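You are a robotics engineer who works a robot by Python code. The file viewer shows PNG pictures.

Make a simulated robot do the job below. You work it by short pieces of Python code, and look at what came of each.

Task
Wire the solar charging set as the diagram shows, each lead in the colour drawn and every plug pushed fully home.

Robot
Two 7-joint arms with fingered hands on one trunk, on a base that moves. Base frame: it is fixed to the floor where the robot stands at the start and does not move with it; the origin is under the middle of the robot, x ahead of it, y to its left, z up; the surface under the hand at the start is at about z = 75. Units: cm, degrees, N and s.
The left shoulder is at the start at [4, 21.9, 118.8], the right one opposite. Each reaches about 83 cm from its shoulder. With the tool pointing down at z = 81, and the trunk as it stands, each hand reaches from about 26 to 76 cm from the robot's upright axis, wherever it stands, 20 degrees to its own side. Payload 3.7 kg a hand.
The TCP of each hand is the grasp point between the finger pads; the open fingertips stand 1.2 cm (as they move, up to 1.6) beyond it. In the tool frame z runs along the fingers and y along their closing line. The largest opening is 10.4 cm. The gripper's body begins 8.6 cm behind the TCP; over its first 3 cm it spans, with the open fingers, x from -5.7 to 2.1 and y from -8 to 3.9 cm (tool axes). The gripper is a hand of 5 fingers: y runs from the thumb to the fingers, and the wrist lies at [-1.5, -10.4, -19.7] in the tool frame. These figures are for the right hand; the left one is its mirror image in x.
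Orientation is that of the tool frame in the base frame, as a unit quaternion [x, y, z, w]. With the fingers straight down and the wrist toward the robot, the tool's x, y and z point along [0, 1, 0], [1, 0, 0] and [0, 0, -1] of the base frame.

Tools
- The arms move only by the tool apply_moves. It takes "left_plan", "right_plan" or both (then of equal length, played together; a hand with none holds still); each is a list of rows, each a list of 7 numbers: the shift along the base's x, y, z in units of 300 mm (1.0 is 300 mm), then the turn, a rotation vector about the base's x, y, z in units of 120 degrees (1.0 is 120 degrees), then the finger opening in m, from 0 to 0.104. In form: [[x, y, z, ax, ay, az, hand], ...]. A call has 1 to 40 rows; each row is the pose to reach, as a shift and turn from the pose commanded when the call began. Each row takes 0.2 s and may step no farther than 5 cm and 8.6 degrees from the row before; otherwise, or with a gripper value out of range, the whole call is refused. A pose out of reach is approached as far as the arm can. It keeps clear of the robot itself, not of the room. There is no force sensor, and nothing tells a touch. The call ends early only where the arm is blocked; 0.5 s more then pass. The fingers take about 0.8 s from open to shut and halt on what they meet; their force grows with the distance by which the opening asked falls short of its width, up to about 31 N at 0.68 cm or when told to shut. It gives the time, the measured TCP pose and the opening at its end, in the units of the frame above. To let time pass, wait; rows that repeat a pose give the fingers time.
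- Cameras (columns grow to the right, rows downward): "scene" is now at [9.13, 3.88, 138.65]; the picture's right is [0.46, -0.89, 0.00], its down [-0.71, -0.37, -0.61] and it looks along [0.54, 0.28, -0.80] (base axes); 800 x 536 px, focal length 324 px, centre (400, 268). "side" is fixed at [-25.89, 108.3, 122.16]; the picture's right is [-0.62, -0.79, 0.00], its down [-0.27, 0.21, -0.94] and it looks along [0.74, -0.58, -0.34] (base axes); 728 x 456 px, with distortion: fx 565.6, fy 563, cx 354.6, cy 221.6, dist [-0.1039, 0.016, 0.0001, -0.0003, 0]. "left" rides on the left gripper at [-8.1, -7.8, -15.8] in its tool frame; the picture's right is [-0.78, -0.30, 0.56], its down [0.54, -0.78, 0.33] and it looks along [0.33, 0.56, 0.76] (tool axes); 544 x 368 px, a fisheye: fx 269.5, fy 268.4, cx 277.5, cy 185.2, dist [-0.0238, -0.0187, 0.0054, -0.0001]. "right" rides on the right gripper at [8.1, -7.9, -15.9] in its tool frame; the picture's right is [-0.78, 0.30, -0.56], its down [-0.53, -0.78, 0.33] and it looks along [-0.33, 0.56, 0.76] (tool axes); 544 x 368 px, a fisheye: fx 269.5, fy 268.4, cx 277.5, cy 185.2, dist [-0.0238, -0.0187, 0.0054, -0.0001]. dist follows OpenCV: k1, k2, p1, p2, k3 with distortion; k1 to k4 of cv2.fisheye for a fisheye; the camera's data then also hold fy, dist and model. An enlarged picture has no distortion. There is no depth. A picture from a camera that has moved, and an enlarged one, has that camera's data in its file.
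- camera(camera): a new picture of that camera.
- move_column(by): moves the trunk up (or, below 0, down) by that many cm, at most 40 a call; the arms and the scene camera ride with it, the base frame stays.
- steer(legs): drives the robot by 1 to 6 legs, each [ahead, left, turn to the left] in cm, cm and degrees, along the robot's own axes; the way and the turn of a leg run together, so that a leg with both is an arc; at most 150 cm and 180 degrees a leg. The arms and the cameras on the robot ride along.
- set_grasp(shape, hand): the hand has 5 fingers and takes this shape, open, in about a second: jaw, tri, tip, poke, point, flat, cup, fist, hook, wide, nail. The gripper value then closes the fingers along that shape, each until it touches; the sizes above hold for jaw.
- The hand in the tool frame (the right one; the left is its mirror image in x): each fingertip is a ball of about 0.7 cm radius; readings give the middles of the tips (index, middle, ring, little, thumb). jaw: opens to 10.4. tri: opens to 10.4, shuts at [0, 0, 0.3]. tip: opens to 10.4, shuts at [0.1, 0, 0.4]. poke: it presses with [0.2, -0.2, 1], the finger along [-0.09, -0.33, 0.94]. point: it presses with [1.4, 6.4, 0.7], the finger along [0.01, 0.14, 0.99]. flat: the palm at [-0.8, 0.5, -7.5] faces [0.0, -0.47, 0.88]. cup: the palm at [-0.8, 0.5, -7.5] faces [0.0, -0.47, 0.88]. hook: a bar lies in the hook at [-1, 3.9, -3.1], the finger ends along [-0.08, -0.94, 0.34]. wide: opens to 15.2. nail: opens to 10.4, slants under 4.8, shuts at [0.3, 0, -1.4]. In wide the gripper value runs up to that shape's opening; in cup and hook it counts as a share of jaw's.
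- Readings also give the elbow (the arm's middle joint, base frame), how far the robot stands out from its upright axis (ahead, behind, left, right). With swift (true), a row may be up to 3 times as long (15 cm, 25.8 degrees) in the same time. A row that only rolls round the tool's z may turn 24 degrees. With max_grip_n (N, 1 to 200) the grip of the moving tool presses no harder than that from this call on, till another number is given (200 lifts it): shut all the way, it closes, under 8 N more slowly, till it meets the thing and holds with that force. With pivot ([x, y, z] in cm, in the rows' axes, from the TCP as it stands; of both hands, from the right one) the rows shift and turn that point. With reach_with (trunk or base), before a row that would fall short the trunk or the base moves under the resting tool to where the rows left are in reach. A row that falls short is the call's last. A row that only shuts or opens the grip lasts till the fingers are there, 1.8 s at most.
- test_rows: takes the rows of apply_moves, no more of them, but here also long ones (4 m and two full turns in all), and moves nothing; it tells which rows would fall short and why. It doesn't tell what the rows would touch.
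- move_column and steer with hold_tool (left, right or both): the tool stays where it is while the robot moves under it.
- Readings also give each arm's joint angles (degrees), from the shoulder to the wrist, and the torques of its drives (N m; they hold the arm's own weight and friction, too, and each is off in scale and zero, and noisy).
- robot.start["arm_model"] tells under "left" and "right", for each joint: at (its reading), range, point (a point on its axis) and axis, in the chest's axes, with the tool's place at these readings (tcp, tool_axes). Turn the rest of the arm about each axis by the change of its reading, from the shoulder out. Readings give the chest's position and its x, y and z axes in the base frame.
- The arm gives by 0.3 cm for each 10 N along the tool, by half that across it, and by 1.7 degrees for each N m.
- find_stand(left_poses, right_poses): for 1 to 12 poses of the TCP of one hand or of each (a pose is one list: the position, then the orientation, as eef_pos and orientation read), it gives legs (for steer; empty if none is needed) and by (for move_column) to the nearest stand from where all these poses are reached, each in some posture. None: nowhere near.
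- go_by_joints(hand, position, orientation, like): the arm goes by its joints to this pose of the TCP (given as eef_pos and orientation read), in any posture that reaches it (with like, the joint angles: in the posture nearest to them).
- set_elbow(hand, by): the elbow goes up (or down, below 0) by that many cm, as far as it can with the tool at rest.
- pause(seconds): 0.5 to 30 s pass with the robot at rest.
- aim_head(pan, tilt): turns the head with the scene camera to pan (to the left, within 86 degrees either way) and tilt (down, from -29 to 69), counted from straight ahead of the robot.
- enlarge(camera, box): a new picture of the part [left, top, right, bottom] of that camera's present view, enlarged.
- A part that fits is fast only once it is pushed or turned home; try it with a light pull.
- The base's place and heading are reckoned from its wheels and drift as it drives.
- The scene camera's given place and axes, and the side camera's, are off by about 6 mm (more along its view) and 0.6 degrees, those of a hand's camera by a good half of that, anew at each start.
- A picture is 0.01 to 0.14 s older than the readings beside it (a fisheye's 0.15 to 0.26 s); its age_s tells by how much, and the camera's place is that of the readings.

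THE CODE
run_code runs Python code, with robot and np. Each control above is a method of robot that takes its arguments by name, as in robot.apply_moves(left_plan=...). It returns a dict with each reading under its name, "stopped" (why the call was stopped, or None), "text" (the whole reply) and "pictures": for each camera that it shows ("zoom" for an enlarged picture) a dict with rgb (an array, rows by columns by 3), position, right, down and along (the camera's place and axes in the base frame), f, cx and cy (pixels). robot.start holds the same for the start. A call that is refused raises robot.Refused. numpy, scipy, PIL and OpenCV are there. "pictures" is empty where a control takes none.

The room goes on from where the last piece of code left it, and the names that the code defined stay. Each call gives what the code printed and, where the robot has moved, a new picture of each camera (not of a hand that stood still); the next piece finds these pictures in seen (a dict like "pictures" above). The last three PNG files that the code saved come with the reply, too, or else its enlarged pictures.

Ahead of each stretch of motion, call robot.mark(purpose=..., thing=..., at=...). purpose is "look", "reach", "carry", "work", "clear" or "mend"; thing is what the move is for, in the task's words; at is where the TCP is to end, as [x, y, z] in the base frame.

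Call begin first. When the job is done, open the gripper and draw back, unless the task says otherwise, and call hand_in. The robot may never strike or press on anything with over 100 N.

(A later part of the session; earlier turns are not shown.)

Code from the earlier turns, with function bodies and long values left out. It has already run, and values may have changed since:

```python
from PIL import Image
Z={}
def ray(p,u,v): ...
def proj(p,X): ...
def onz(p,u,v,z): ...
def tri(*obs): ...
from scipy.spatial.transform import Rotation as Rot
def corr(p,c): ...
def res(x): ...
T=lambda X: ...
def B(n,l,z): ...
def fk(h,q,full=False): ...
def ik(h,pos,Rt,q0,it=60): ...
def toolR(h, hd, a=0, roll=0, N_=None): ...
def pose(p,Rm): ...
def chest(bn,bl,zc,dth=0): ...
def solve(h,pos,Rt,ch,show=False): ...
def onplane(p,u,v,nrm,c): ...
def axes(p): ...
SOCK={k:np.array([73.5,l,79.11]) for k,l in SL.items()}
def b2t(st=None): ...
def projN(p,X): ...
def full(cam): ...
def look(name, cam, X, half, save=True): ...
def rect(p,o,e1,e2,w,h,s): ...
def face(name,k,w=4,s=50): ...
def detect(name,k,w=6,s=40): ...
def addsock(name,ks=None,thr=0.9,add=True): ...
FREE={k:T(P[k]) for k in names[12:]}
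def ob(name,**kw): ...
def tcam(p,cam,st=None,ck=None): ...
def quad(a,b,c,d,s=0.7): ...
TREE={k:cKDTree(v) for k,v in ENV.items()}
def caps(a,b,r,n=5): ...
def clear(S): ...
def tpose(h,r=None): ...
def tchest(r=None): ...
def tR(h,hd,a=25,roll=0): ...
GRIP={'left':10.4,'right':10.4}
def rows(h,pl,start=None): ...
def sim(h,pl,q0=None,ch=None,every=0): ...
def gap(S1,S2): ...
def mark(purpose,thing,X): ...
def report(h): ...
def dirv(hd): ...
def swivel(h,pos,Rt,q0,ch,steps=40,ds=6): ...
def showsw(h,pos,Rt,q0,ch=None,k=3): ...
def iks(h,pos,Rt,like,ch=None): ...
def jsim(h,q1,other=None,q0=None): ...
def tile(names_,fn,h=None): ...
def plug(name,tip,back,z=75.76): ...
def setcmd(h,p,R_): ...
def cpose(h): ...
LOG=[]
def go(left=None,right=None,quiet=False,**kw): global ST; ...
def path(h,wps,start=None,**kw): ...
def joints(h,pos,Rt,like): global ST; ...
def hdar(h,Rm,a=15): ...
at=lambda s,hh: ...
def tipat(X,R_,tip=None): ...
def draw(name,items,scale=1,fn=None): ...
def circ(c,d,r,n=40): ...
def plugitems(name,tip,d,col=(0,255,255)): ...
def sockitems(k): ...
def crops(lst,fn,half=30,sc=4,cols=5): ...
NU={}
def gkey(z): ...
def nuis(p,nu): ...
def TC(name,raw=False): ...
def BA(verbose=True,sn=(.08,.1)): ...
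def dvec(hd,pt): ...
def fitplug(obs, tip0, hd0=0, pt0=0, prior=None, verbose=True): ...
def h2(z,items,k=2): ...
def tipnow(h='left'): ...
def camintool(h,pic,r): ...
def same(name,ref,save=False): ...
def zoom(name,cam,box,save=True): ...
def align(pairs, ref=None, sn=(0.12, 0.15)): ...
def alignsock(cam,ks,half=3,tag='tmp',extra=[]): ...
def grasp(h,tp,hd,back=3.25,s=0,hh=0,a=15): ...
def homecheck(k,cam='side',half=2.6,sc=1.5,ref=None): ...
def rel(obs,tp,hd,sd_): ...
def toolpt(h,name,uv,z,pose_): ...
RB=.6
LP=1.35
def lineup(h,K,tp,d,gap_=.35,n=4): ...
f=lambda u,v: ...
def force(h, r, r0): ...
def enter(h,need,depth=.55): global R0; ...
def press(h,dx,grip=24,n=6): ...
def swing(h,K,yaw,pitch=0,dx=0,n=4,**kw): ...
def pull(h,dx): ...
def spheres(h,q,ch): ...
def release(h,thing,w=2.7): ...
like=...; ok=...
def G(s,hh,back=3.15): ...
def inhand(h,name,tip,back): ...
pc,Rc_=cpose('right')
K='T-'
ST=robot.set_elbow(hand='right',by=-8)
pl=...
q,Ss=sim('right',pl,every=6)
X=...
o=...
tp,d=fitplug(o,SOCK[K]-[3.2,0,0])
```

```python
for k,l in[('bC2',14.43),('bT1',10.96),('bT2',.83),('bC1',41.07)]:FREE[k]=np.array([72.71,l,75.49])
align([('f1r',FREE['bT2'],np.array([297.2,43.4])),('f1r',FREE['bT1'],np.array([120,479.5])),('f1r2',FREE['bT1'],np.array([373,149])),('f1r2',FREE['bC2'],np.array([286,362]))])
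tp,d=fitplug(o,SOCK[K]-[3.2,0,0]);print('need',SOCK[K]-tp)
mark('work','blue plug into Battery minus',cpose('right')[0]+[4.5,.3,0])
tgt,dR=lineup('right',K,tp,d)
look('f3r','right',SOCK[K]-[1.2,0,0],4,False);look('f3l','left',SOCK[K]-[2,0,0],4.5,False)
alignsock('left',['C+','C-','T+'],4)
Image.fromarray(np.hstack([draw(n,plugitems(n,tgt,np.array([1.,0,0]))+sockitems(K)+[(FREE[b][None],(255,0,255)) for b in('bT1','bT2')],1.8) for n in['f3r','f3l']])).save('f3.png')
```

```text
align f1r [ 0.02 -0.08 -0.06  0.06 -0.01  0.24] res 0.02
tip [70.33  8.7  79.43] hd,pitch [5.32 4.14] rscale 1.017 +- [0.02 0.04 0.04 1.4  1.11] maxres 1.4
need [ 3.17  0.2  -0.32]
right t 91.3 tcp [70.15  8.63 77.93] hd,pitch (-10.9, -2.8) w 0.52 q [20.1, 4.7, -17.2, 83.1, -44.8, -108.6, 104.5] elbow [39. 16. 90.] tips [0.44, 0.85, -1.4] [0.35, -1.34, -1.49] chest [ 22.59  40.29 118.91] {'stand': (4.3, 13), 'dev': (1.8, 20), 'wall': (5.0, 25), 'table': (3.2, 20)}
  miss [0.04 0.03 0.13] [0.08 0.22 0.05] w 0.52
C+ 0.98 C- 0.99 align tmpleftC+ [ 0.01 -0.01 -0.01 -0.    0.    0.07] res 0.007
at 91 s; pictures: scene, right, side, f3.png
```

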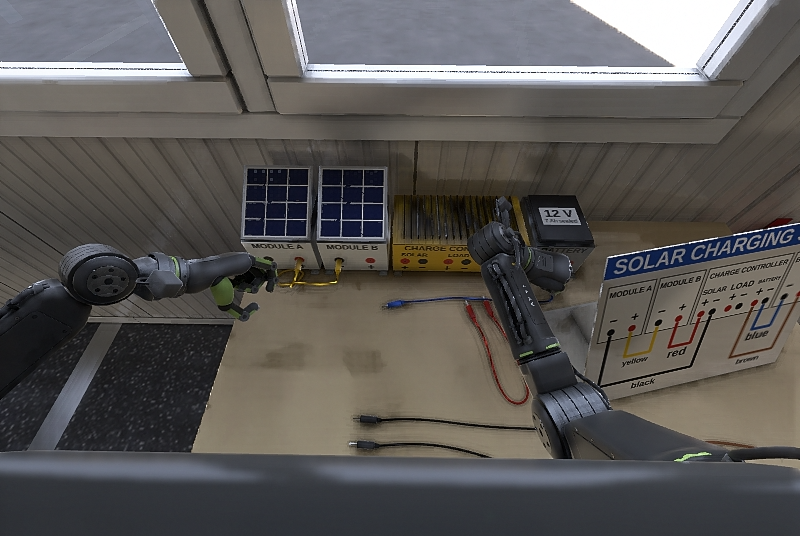

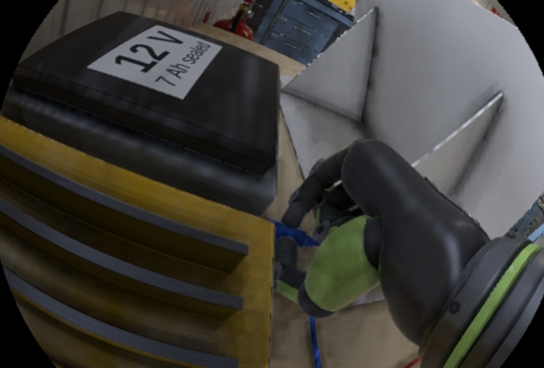

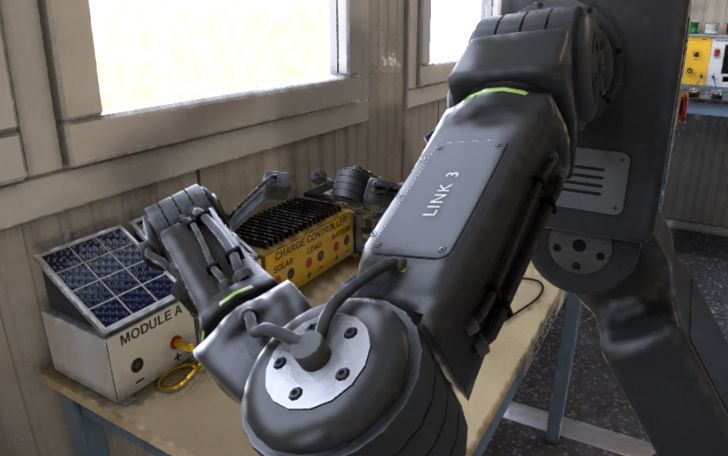

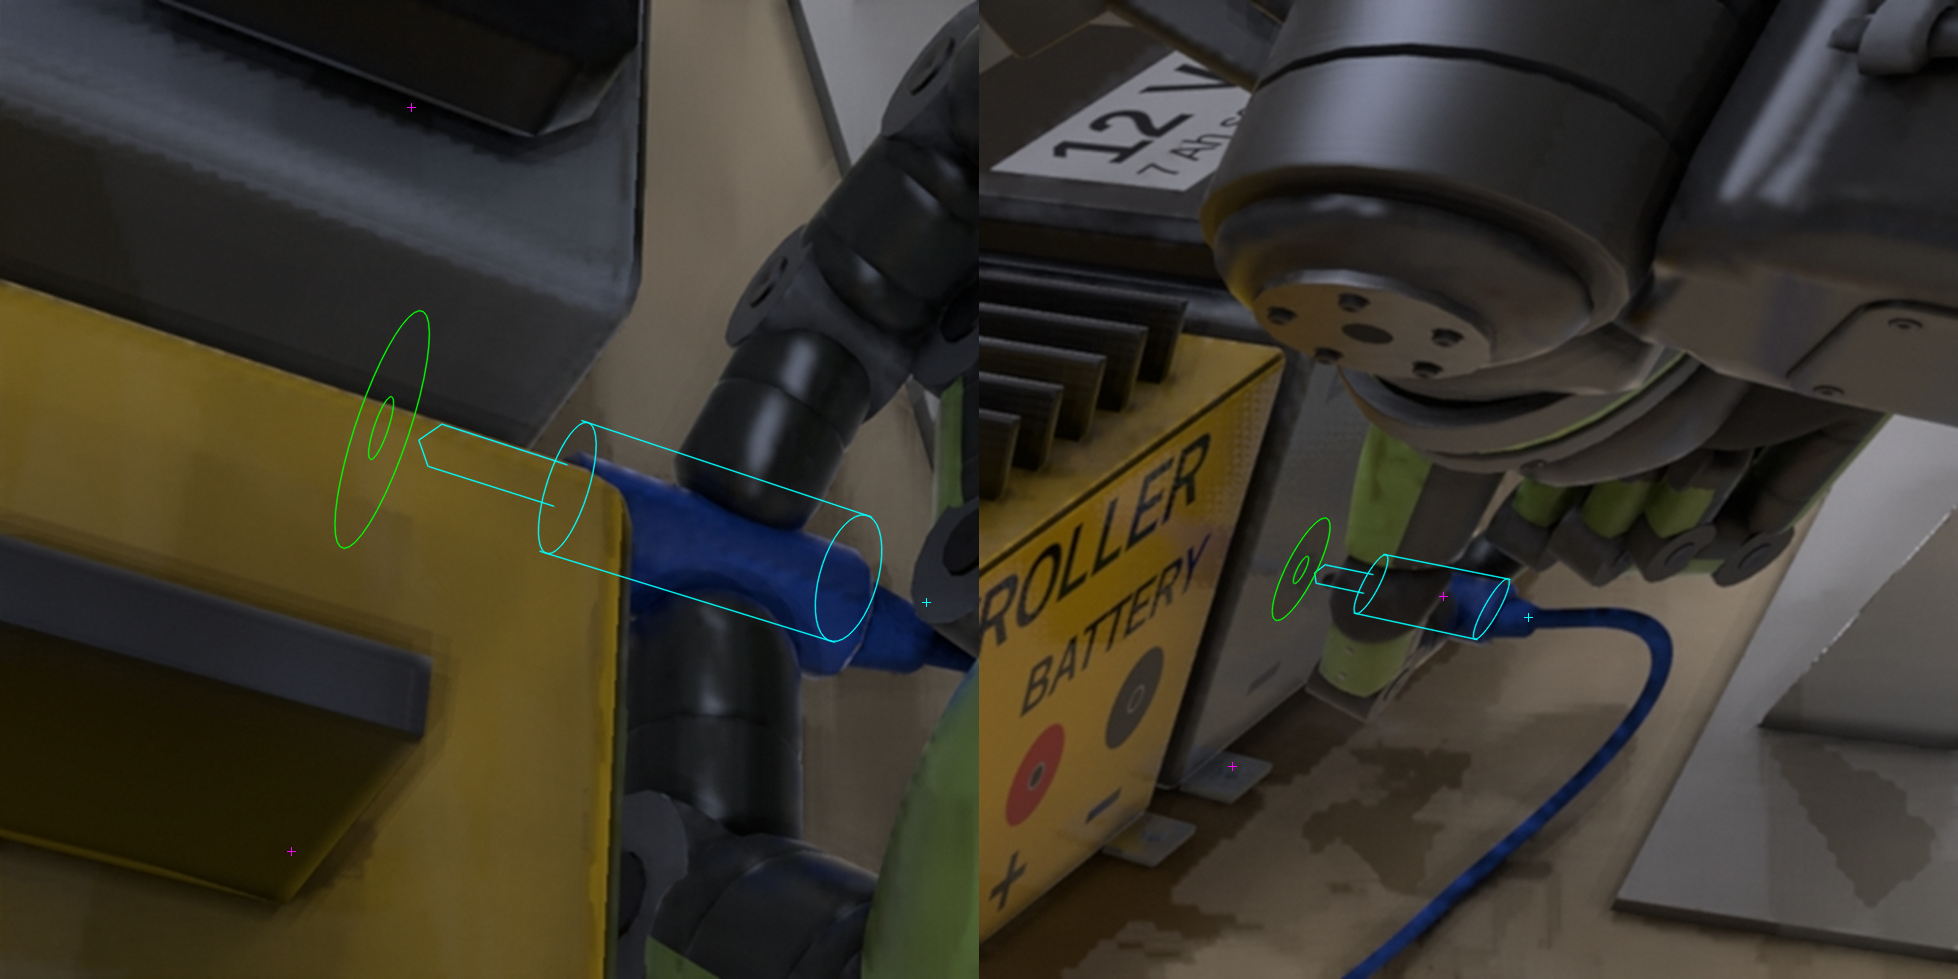

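```python
print(like('f3r','f1r',tgt-tp,dR,tp))
fin=[onz(TC('sdr'),u,v,87.55) for u,v in[(402,123)]]
pf=LOG[-2]['pictures']['right'];pf=dict(pf,cam='right',st=1);Z['f1full']=pf;Z['f3full']=dict(full('right'),cam='right',st=1)
print(gkey('f1full')==gkey('f1r'),gkey('f3full')==gkey('f3r'))
X=onplane(TC('f1r'),80,190,np.array([1.,0,0]),73.5);print(X)
Image.fromarray(draw('f3r',plugitems('f3r',tgt,np.array([1.,0,0]))+sockitems(K)+[(np.array([[73.5,13.6,85.1],[73.5,20,85.1]]),(255,0,255)),(np.array([[73.5,13.6,85.1],[78,13.6,85.1]]),(255,0,255))],1.5)).save('f4.png')
Image.fromarray(draw('f1r',[(np.array([[73.5,13.6,85.1],[73.5,20,85.1]]),(255,0,255)),(np.array([[73.5,13.6,85.1],[78,13.6,85.1]]),(255,0,255))],1.5)).save('f4b.png')
pc,Rc_=cpose('right');q,ok=iks('right',pc+[1.8,.15,0],Rot.from_euler('z',-4,degrees=True).as_matrix()@Rc_,ST['right_joint angles']);S=spheres('right',q,tchest());print(q,ok,(TREE['dev'].query(S[:,:3])[0]-S[:,3]).round(1))
```

```text
Traceback (most recent call last):
  File "code71", line 2, in <module>
    print(like('f3r','f1r',tgt-tp,dR,tp))
          ~~~~^^^^^^^^^^^^^^^^^^^^^^^^^^
TypeError: 'list' object is not callable
at 91 s; pictures: none, as the robot has not moved
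```

```python
def carrycam(name,ref,dp=np.zeros(3),dR=np.eye(3),about=None):
    a=TC(ref);raw=TC(name,True);k=gkey(name)
    pos=a['position']+dp if about is None else about+dR@(a['position']-about)+dp
    NU[k]=np.r_[pos-raw['position'],np.degrees(Rot.from_matrix(dR@axes(a)@axes(raw).T).as_rotvec())];return NU[k]
print(carrycam('f3r','f1r',tgt-tp,dR,tp))
ed=[(np.array([[73.5,13.6,85.1],[73.5,20,85.1]]),(255,0,255)),(np.array([[73.5,13.6,85.1],[78,13.6,85.1]]),(255,0,255))]
Image.fromarray(np.hstack([draw('f1r',ed,1.6),draw('f3r',plugitems('f3r',tgt,np.array([1.,0,0]))+sockitems(K)+ed,1.6)])).save('f4.png')
pc,Rc_=cpose('right');q,ok=iks('right',pc+[1.8,.15,0],Rot.from_euler('z',-4,degrees=True).as_matrix()@Rc_,ST['right_joint angles']);S=spheres('right',q,tchest());print(q,ok,(TREE['dev'].query(S[:,:3])[0]-S[:,3]).round(1))
```

```text
[-0.24 -0.26  0.07 -0.09 -0.31  0.21]
[  25.2     2.43  -16.02   74.44  -45.51 -108.64  108.34] True [ 0.9  0.2  0.9  1.   1.4  0.8  0.7  0.9  4.9  5.4  6.   6.8  6.5  6.3  2.4  3.9  5.4  0.5  0.2 -0.1 -0.4  1.7  1.5  1.3  2.9  4.1  5.   4.5  4.
  4.   1.9  3.1  4.4  2.8  5.7  9.1 12.5 16.1 19.9 23.8 27.7 26.6 26.1 25.5 26.3 30.6 35.3 40.3 45.7 51.2]
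at 91 s; pictures: f4.png
```

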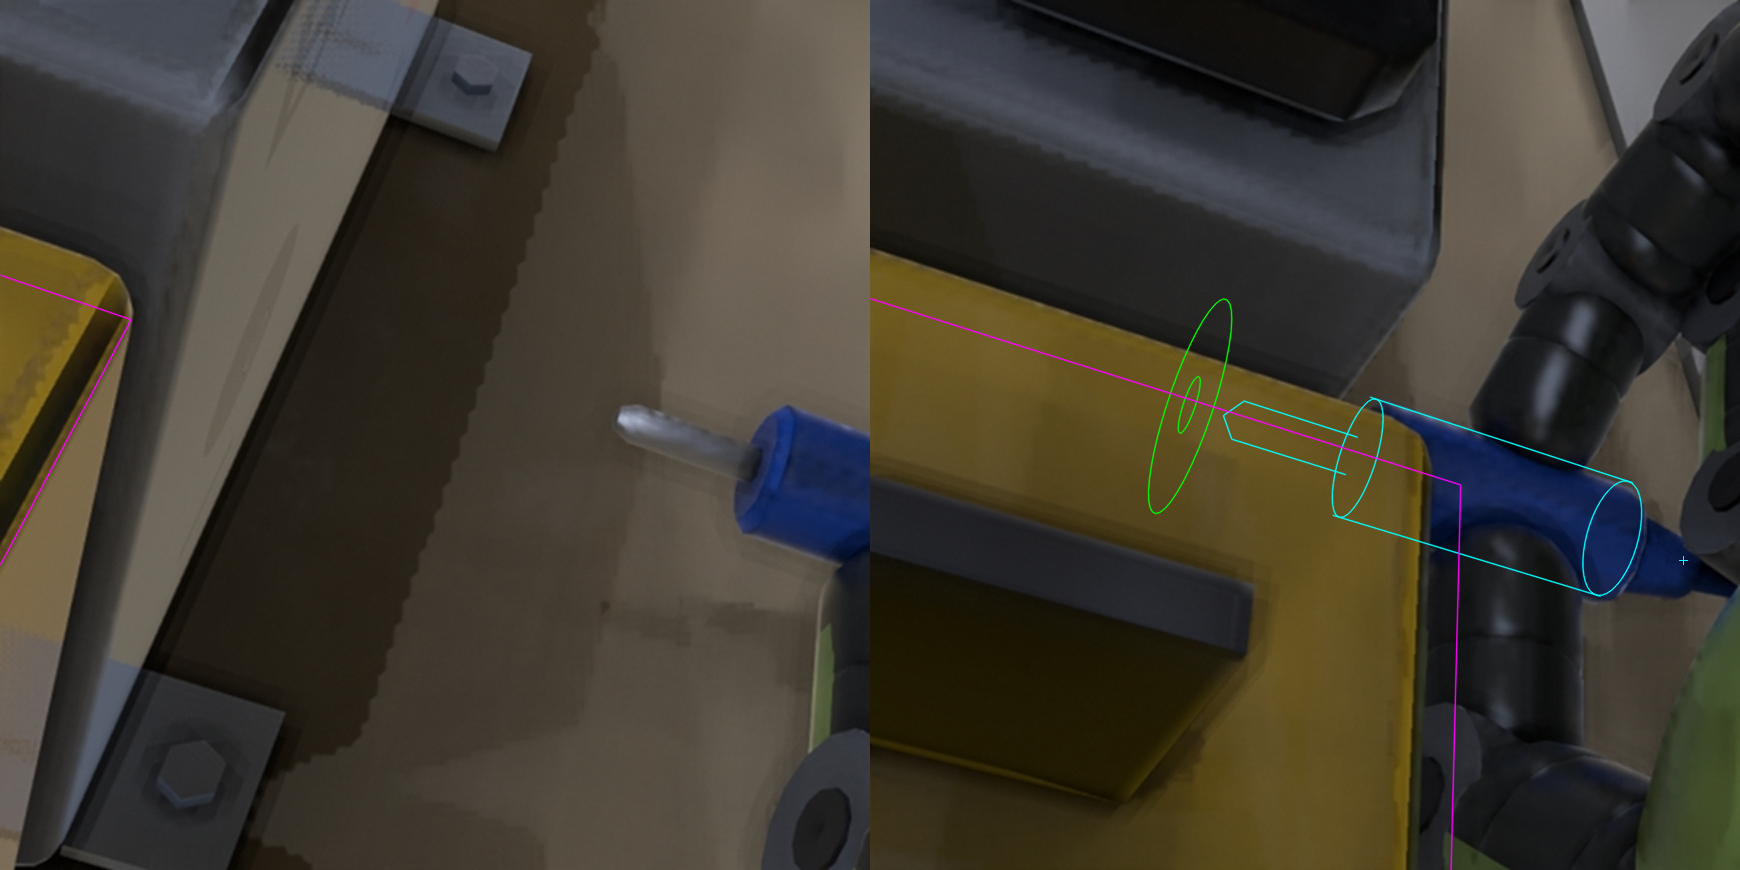

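```python
def press(h,K,dx,yaw=0,grip=22,n=6):
    pc,Rc_=cpose(h);c=SOCK[K].copy();pl=[]
    for t in 1-(1-np.linspace(0,1,n+1)[1:])**1.4:
        dR=Rot.from_euler('z',yaw*t,degrees=True).as_matrix();pl.append((c+dR@(pc+[dx*t,0,0]-c),dR@Rc_,0))
    go(**{h:pl},quiet=True,max_grip_n=grip);F=force(h,ST,R0);print('force',F,ST[h+'_fingertips'][0],ST[h+'_fingertips'][4]);return F
def homeview(n,cam,K,refs,half=3.5,sc=2):
    look(n,cam,SOCK[K]-[2,0,0],half,False);alignsock(cam,refs,4)
    return draw(n,plugitems(n,SOCK[K]+[LP,0,0],np.array([1.,0,0]))+sockitems(K)[:1],sc)
F=enter('right',[.42,0,.02])
if F[0]<9:F=press('right',K,1.3,-3)
Image.fromarray(homeview('f5l','left',K,['C+','C-'])).save('f5.png')
```

```text
miss [-0.15  0.01 -0.04] [0.19 0.2  0.07] w 0.51
force [ 4.19 -1.01 -1.26]
  miss [-0.39  0.01  0.08] [-0.29  0.2   0.23] w 0.46
force [11.12  0.52 -1.43] [0.41, 0.93, -1.29] [-0.04, -1.19, -1.59]
C+ 0.98 align tmpleftC+ [-0.07 -0.01 -0.03  0.03  0.07 -0.1 ] res 0.001
at 94 s; pictures: scene, right, side, f5.png
```

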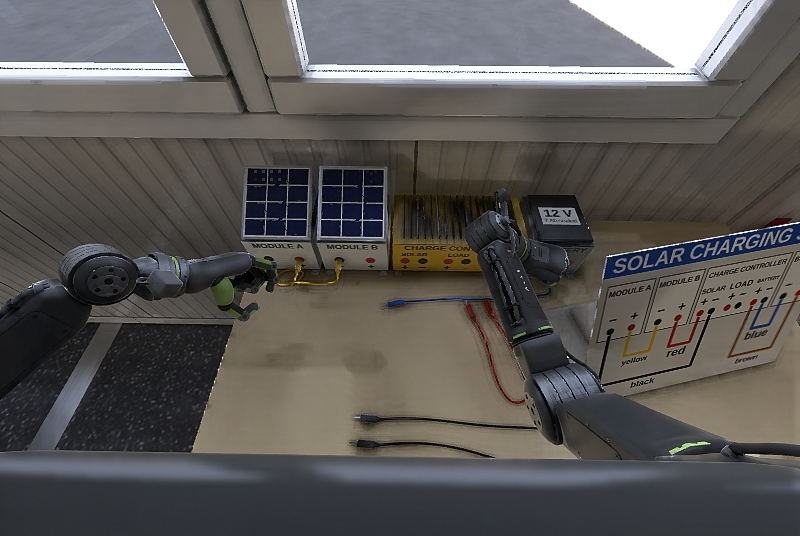

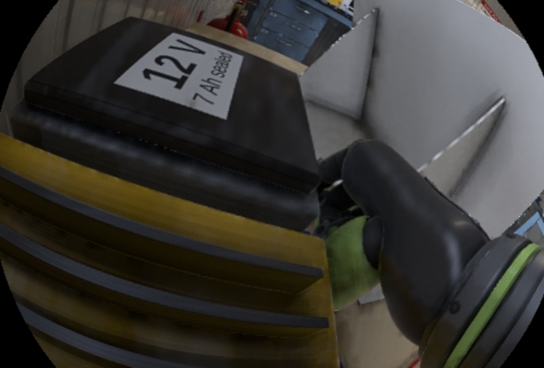

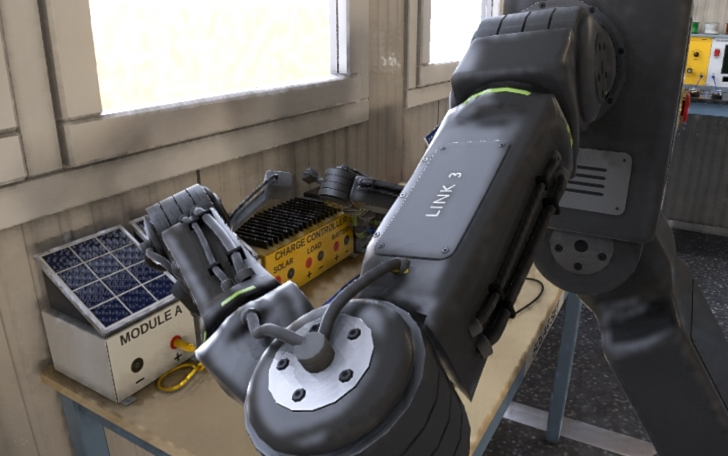

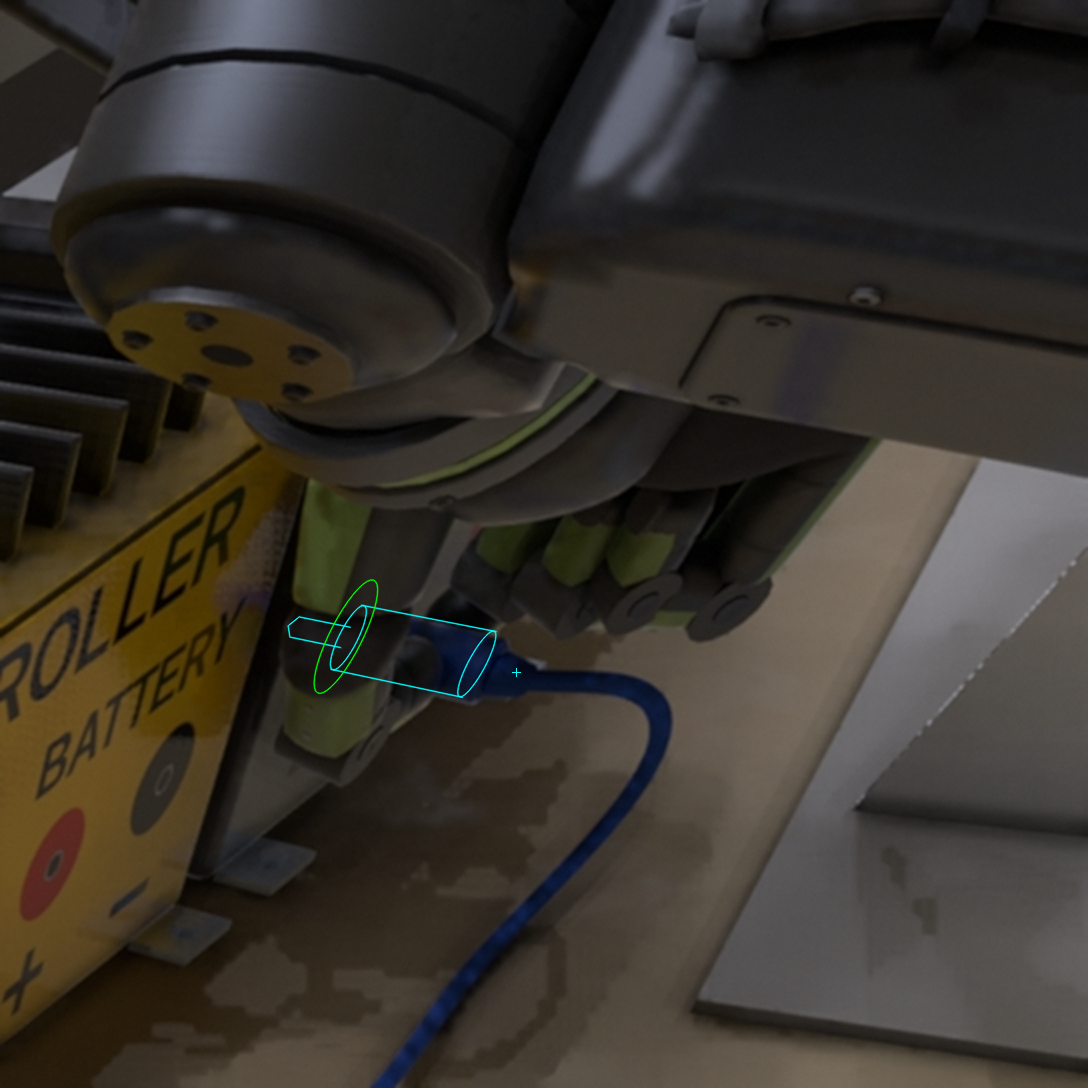

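```python
F=press('right',K,.6,0,24,n=4)
Image.fromarray(homeview('f6l','left',K,['C+','C-'])[400:900,150:850]).save('f6.png')
```

```text
miss [-0.87 -0.08 -0.01] [-0.18  0.15  0.13] w 0.47
force [19.66 -0.03 -1.87] [0.41, 0.93, -1.29] [-0.15, -1.12, -1.65]
C+ 0.98 align tmpleftC+ [-0.03 -0.   -0.02  0.02  0.03 -0.04] res 0.0
at 95 s; pictures: scene, right, side, f6.png
```

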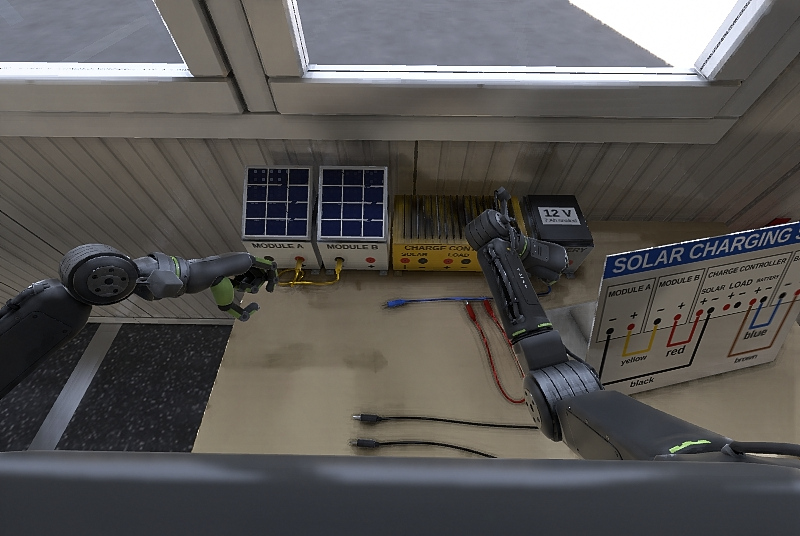

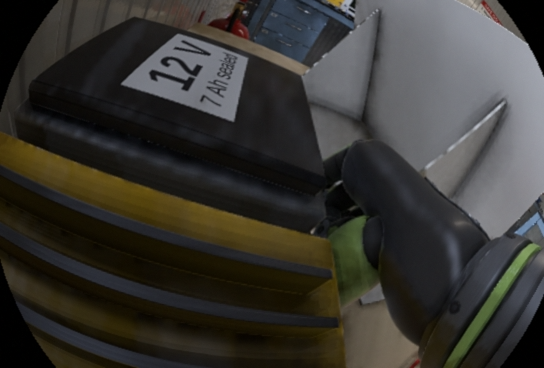

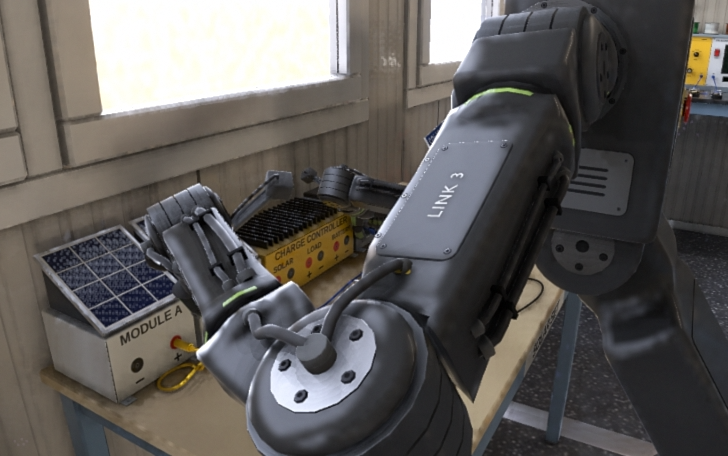

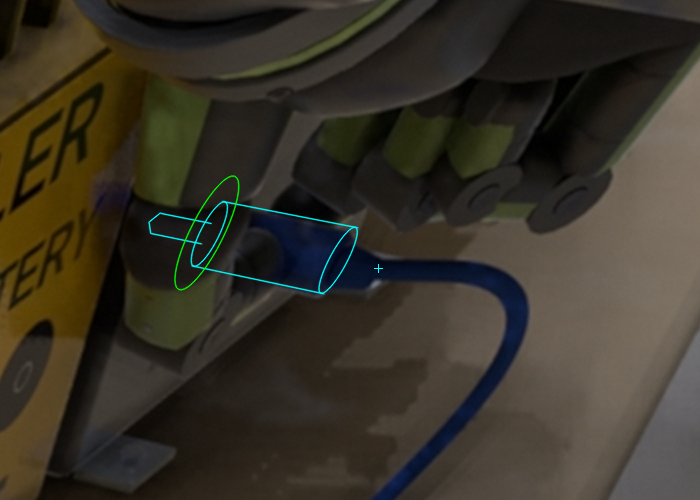

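```python
pull('right',1.15)
Image.fromarray(homeview('f7l','left',K,['C+','C-'])[400:900,150:850]).save('f7.png')
look('g0s','scene',[64,40,75.7],7);alignsock('scene',['B+','S+','S-'],4);look('g0l','left',[64,42,75.7],5)
```

```text
miss [0.26 0.06 0.04] [ 0.   -0.    0.28] w 0.45
force [-4.56  2.9  -0.16]
C+ 0.98 align tmpleftC+ [-0.06 -0.01 -0.04  0.04  0.06 -0.08] res 0.001
B+ 0.98 S+ 0.99 S- 0.98 align tmpsceneB+ [-0.02 -0.    0.02 -0.   -0.   -0.01] res 0.004
at 96 s; pictures: scene, side, f7.png, g0s.png, g0l.png
```

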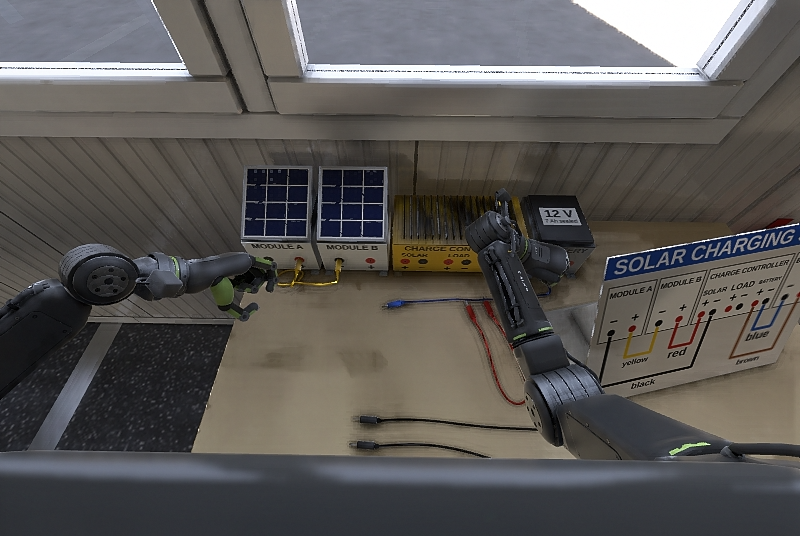

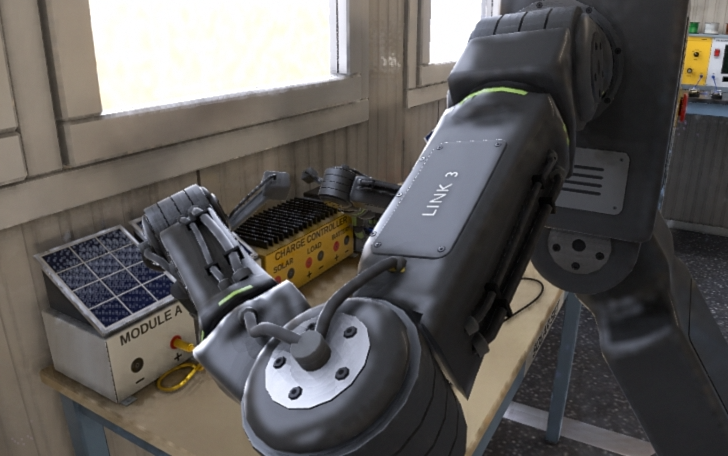

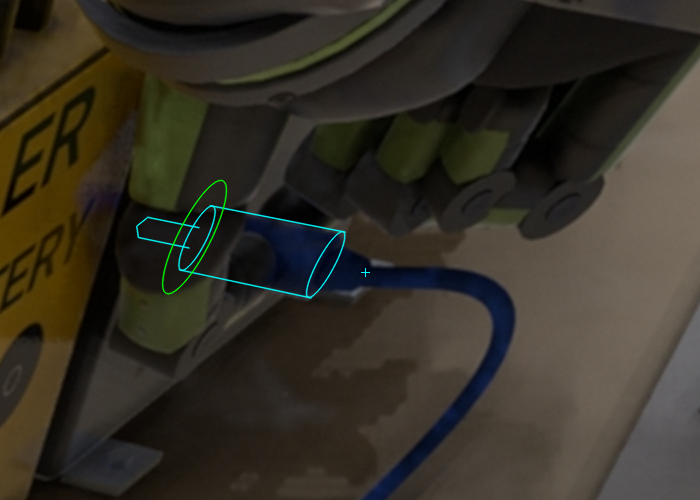

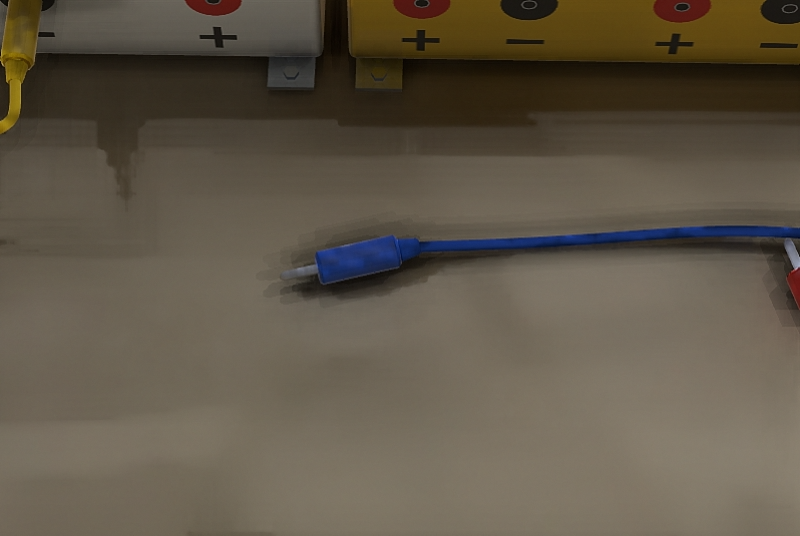

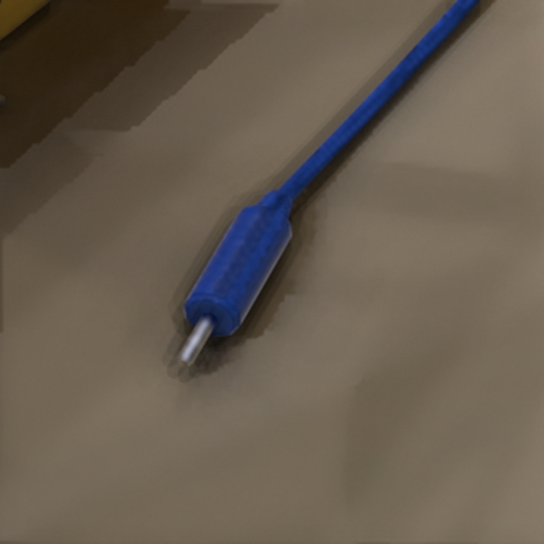

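```python
tu,hu=plug('g0s',(281,276),(419,247));plug('g0l',(185,361),(278,200))
pg,Rg=grasp('right',tu,hu,back=3.35,hh=1.6)
pl,pc,Rc_=release('right','blue plug in Battery minus');GRIP['right']=2.7
p2=path('right',[(pc+[-1.5,.5,2.8],Rc_,2.7),(np.array([66,20,83.]),tR('right',22,15,-15),2.7),(pg+[0,-3,4.5],tR('right',hu-15,15),2.7),(pg,Rg,2.6)],start=(pc,Rc_))
q,Ss=sim('right',p2,every=6);go(right=pl+p2[:3],quiet=True);mark('reach','second blue plug',pg-[0,0,1.5]);go(right=p2[3:])
g=tu-3.3*dirv(hu)
look('g1r','right',g,4,False);look('g1l','left',g+[0,0,1],5,False);look('g1s','scene',[70,15,77],7,False);tile(['g1r','g1l','g1s'],'g1')
```

```text
plug g0s [63.69 44.38 75.76] len 5.12 hd 104.4
plug g0l [63.71 44.35 75.76] len 5.03 hd 105.4
right 0 True [  23.    3.  -17.   82.  -47. -112.  104.] elbow [41. 17. 91.]
right 6 True [   7.    9.  -35.  115.  -43. -104.   86.] elbow [32. 14. 88.]
right 12 True [  9.  13. -41. 119. -16. -88.  66.] elbow [33. 12. 88.]
right 18 True [ 17.  17. -47. 104.  12. -65.  43.] elbow [37. 10. 90.]
{'stand': (4.8, 43, 0), 'dev': (0.7, 20, 0), 'wall': (2.8, 25, 0), 'table': (2.0, 20, 18)}
  miss [0.15 0.15 0.06] [ 0.13 -0.1  -0.15] w 2.69
right t 102.6 tcp [64.46 41.29 75.95] hd,pitch (104.2, 0.0) w 2.65 q [17.7, 17.5, -47.5, 104.1, 13.1, -65.0, 43.2] elbow [37. 10. 90.] tips [0.19, 2.11, -1.32] [0.2, -2.06, -1.49] chest [ 22.5   40.27 118.99] {'stand': (6.1, 43), 'dev': (3.0, 10), 'wall': (19.3, 4), 'table': (2.3, 20)}
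  miss [-0.11  0.04  0.11] [-0.08  0.36 -0.13] w 2.65
at 103 s; pictures: scene, right, side, g1.png
```

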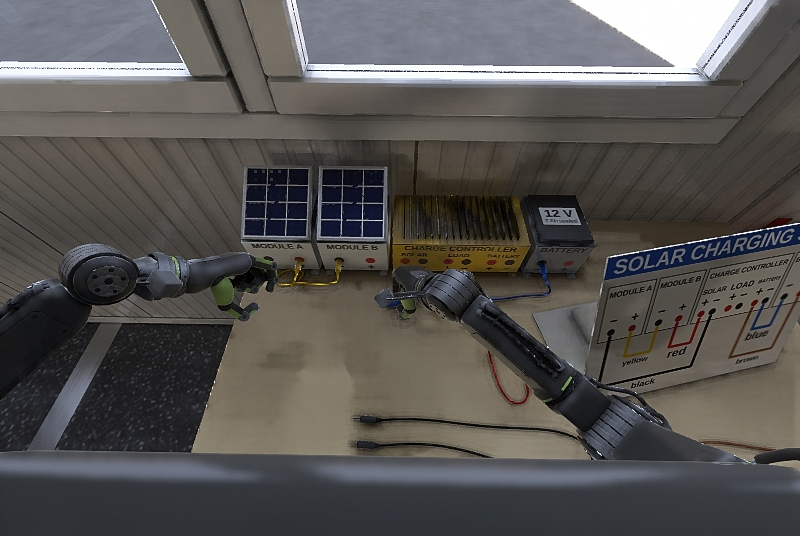

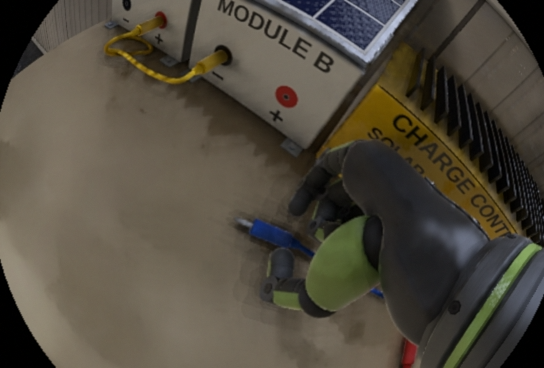

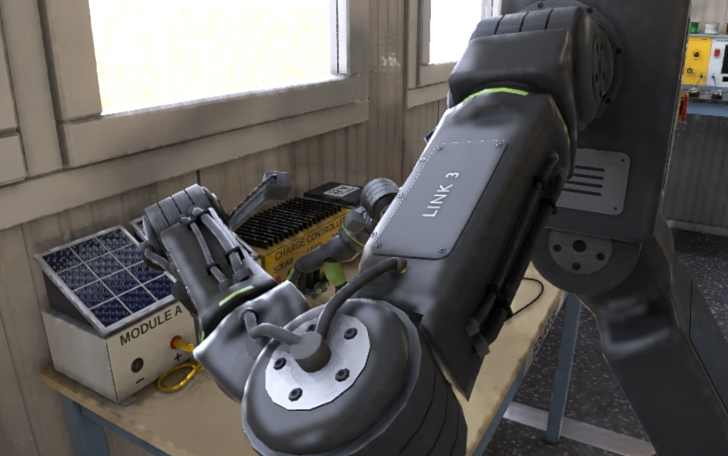

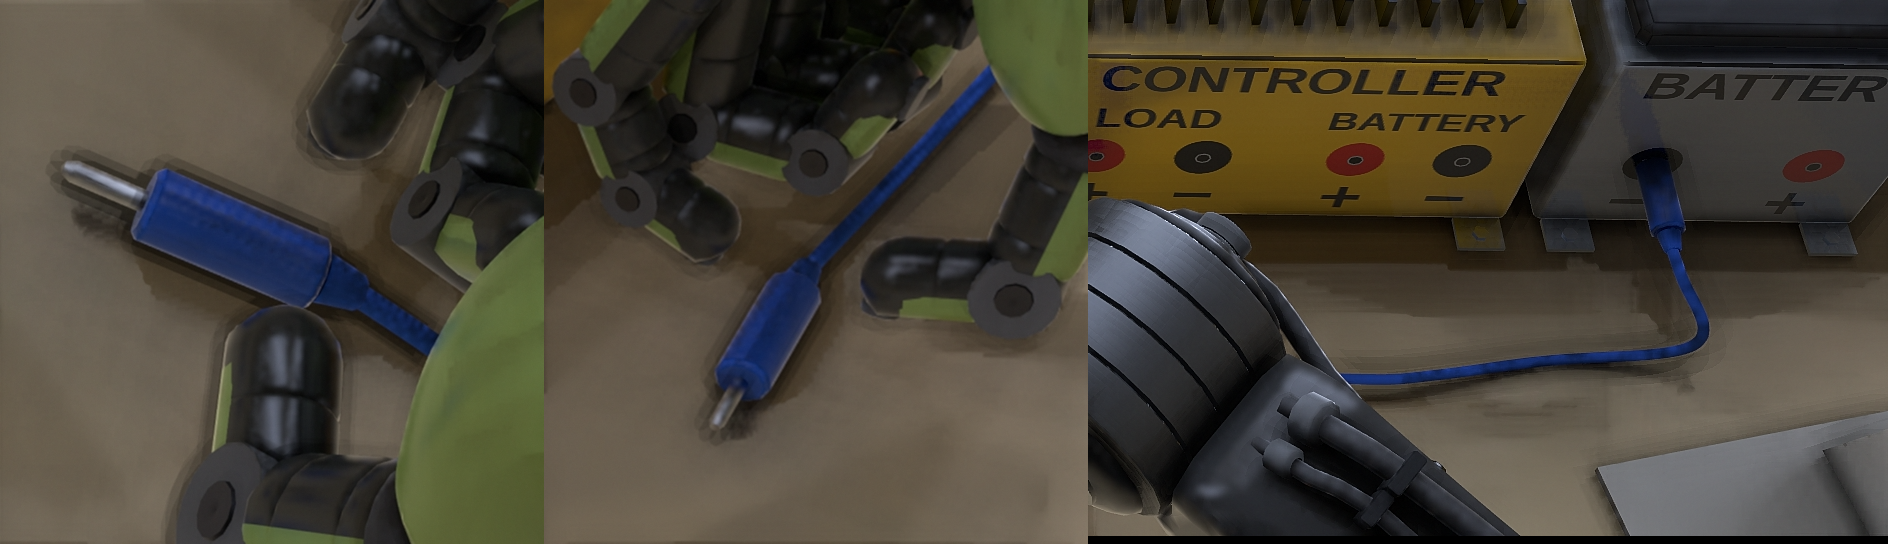

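```python
alignsock('right',['B+'],3);alignsock('left',['B+'],4)
X,e=tri(*[(TC(z),u,v) for z,u,v in[('g1r',62,169),('g1l',716-544,428)]]);print(X,e,tu)
_,h2_=plug('g1r',(62,169),(364,297))
rel({'thumb':[('g1r',284,362),('g1l',897-544,275)],'index':[('g1r',354,112),('g1l',707-544,226)]},X,hu,Rg[:,1])
alignsock('scene',['C+','C-','T+'],4);Image.fromarray(homecheck('T-','scene',2,2)[200:800,400:1200]).save('hc.png')
```

```text
B+ 0.99 align tmprightB+ [ 0.11 -0.2   0.08 -0.07 -0.08 -0.11] res 0.004
B+ 0.99 align tmpleftB+ [-0.07 -0.01 -0.06  0.02  0.09 -0.04] res 0.001
[63.68 44.39 75.7 ] [0.04, 0.04] [63.69 44.38 75.76]
plug g1r [63.7  44.38 75.76] len 5.19 hd 105.6
thumb [0.02, 0.02] back 3.7 lat -2.03 h 1.91
index [0.05, 0.05] back 3.63 lat 2.03 h 1.82
C+ 0.99 C- 0.98 T+ 0.99 align tmpsceneC+ [ 0.   -0.01  0.    0.   -0.01 -0.02] res 0.001
at 103 s; pictures: hc.png
```

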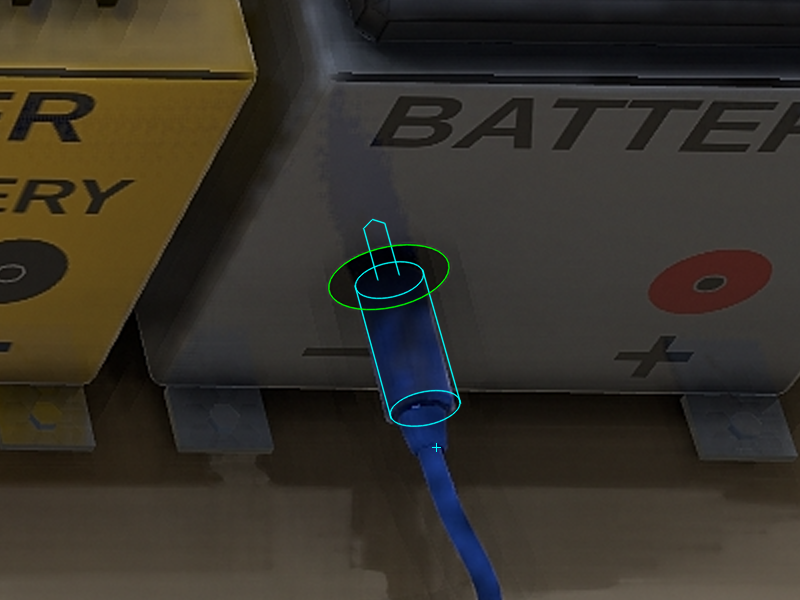

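```python
def pinch(h,back_err,lat_err,drop,sweep=0,w=2.3):
    pc,Rg=cpose(h);hd=hdar(h,Rg)[0];sd_=Rg[:,1];e=back_err*dirv(hd)-lat_err*sd_
    pl=[(pc+e*u-sweep*s*sd_-[0,0,drop*t],Rg,ww) for t,u,s,ww in((.38,.8,.15,2.45),(.65,1,.52,2.4),(.88,1,.9,w),(1,1,1,w))]
    pf=pl[-1][0]+(.1*sd_ if sweep else 0);go(**{h:pl+[(pf,Rg,0),(pf,Rg,0)]},max_grip_n=9)
pinch('right',.35,0,1.68)
look('g2r','right',g,4,False);look('g2l','left',g,4,False);tile(['g2r','g2l'],'g2')
```

```text
right t 104.5 tcp [64.59 41.76 74.32] hd,pitch (104.2, 0.2) w 1.12 q [16.9, 16.5, -48.1, 101.3, 11.6, -62.1, 43.3] elbow [37. 10. 90.] tips [0.39, 1.05, -1.38] [0.36, -1.5, -1.57] chest [ 22.59  40.18 118.97] {'stand': (6.2, 43), 'dev': (2.9, 10), 'wall': (20.3, 4), 'table': (0.8, 20)}
  miss [0.11 0.17 0.16] [ 0.22  0.02 -0.19] w 1.12
at 104 s; pictures: scene, right, side, g2.png
```

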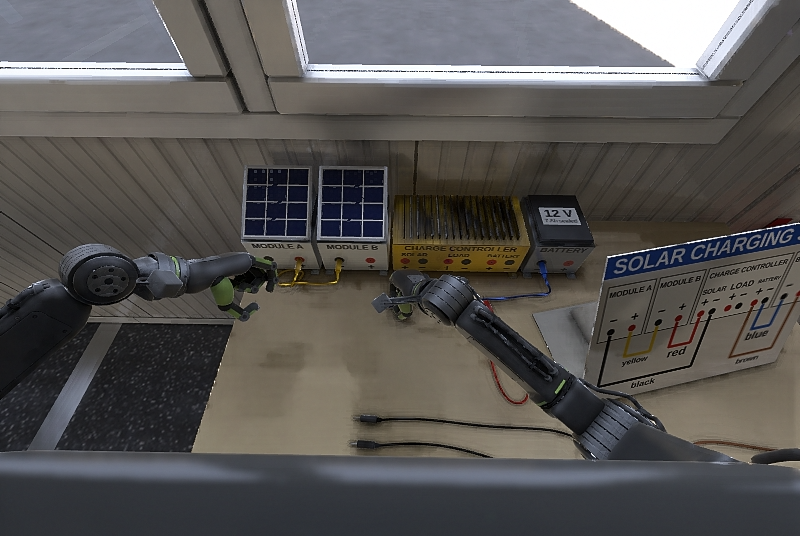

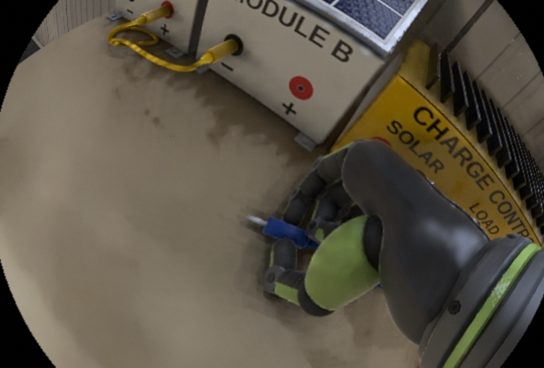

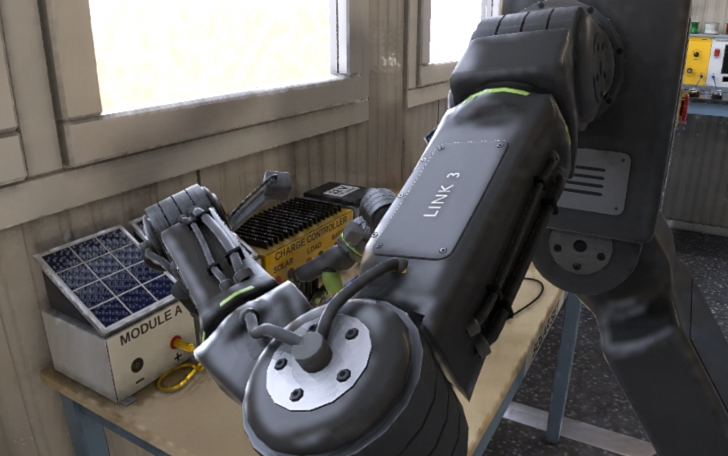

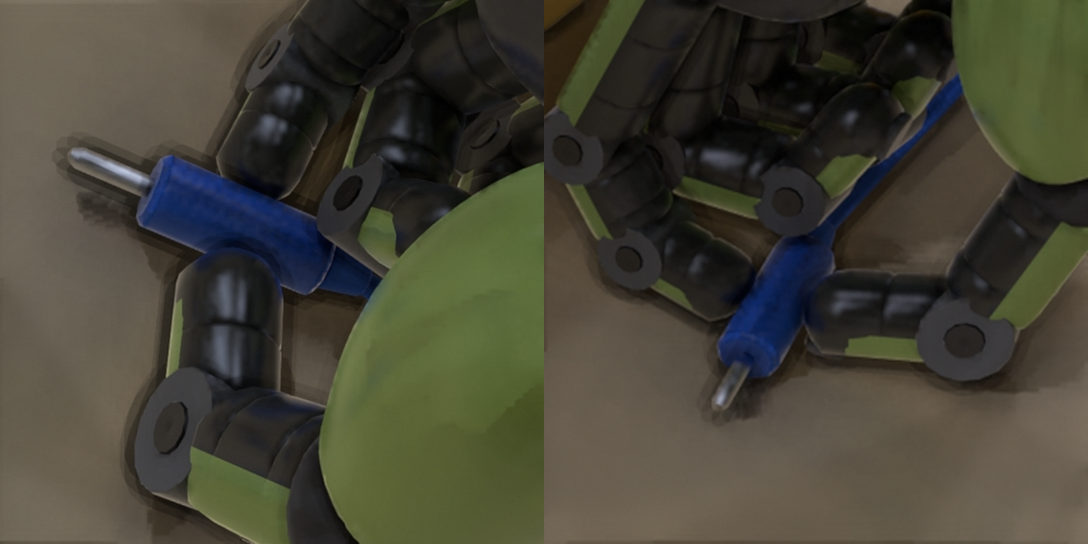

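```python
K='C-';pc,Rc_=cpose('right')
mark('carry','second blue plug to controller Battery minus',SOCK[K]-[6,0,1])
go(right=[(pc+[0,0,z],Rc_,0) for z in(.2,.35,.9,1.7)],quiet=True)
TIP=np.array([3.4,-.45,-.5])
Ri=Rot.from_euler('x',-6,degrees=True).as_matrix()@tR('right',-4,15);pre=tipat(SOCK[K]-[3.4,0,0],Ri)
pl=path('right',[(pc+[-.5,-3,7],tR('right',95,15),0),(np.array([63.5,26,87.]),tR('right',50,15,-4),0),(np.array([65,17,83.]),tR('right',10,15,-6),0),(pre,Ri,0)],w=6.5);q,Ss=sim('right',pl,every=5)
if ST['right_width']>.3:
    go(right=pl,max_grip_n=14)
    X=SOCK[K]-[3,0,0]
    look('h1r','right',X+[.7,0,0],3.8,False);look('h1l','left',X,5,False);look('h1s','scene',[62,20,76],10,False)
    tile(['h1r','h1l','h1s'],'h1')
```

```text
miss [-0.06  0.24 -0.06] [-0.1   0.23 -0.41] w 0.75
right 0 True [ 17.  17. -46. 108.  11. -69.  46.] elbow [37. 10. 90.]
right 5 True [ 12.  17. -39. 126.  -5. -93.  63.] elbow [35. 10. 89.]
right 10 True [   9.   15.  -34.  129.  -22. -107.   77.] elbow [33. 11. 89.]
right 15 True [   9.   10.  -28.  117.  -34. -113.   92.] elbow [33. 13. 88.]
right 19 True [  12.    3.  -23.   98.  -40. -110.  107.] elbow [35. 17. 88.]
{'stand': (5.4, 10, 14), 'dev': (3.4, 10, 0), 'wall': (10.0, 25, 19), 'table': (3.6, 20, 19)}
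right t 110.5 tcp [66.94 15.75 77.92] hd,pitch (-3.9, 0.3) w 0.55 q [11.6, 2.7, -21.4, 98.0, -41.1, -109.0, 105.2] elbow [35. 18. 88.] tips [0.41, 0.96, -1.35] [0.31, -1.3, -1.57] chest [ 22.62  40.18 118.96] {'stand': (8.9, 43), 'dev': (5.5, 20), 'wall': (10.0, 25), 'table': (3.8, 20)}
  miss [0.02 0.1  0.14] [-0.29  0.18  0.1 ] w 0.55
at 110 s; pictures: scene, right, side, h1.png
```

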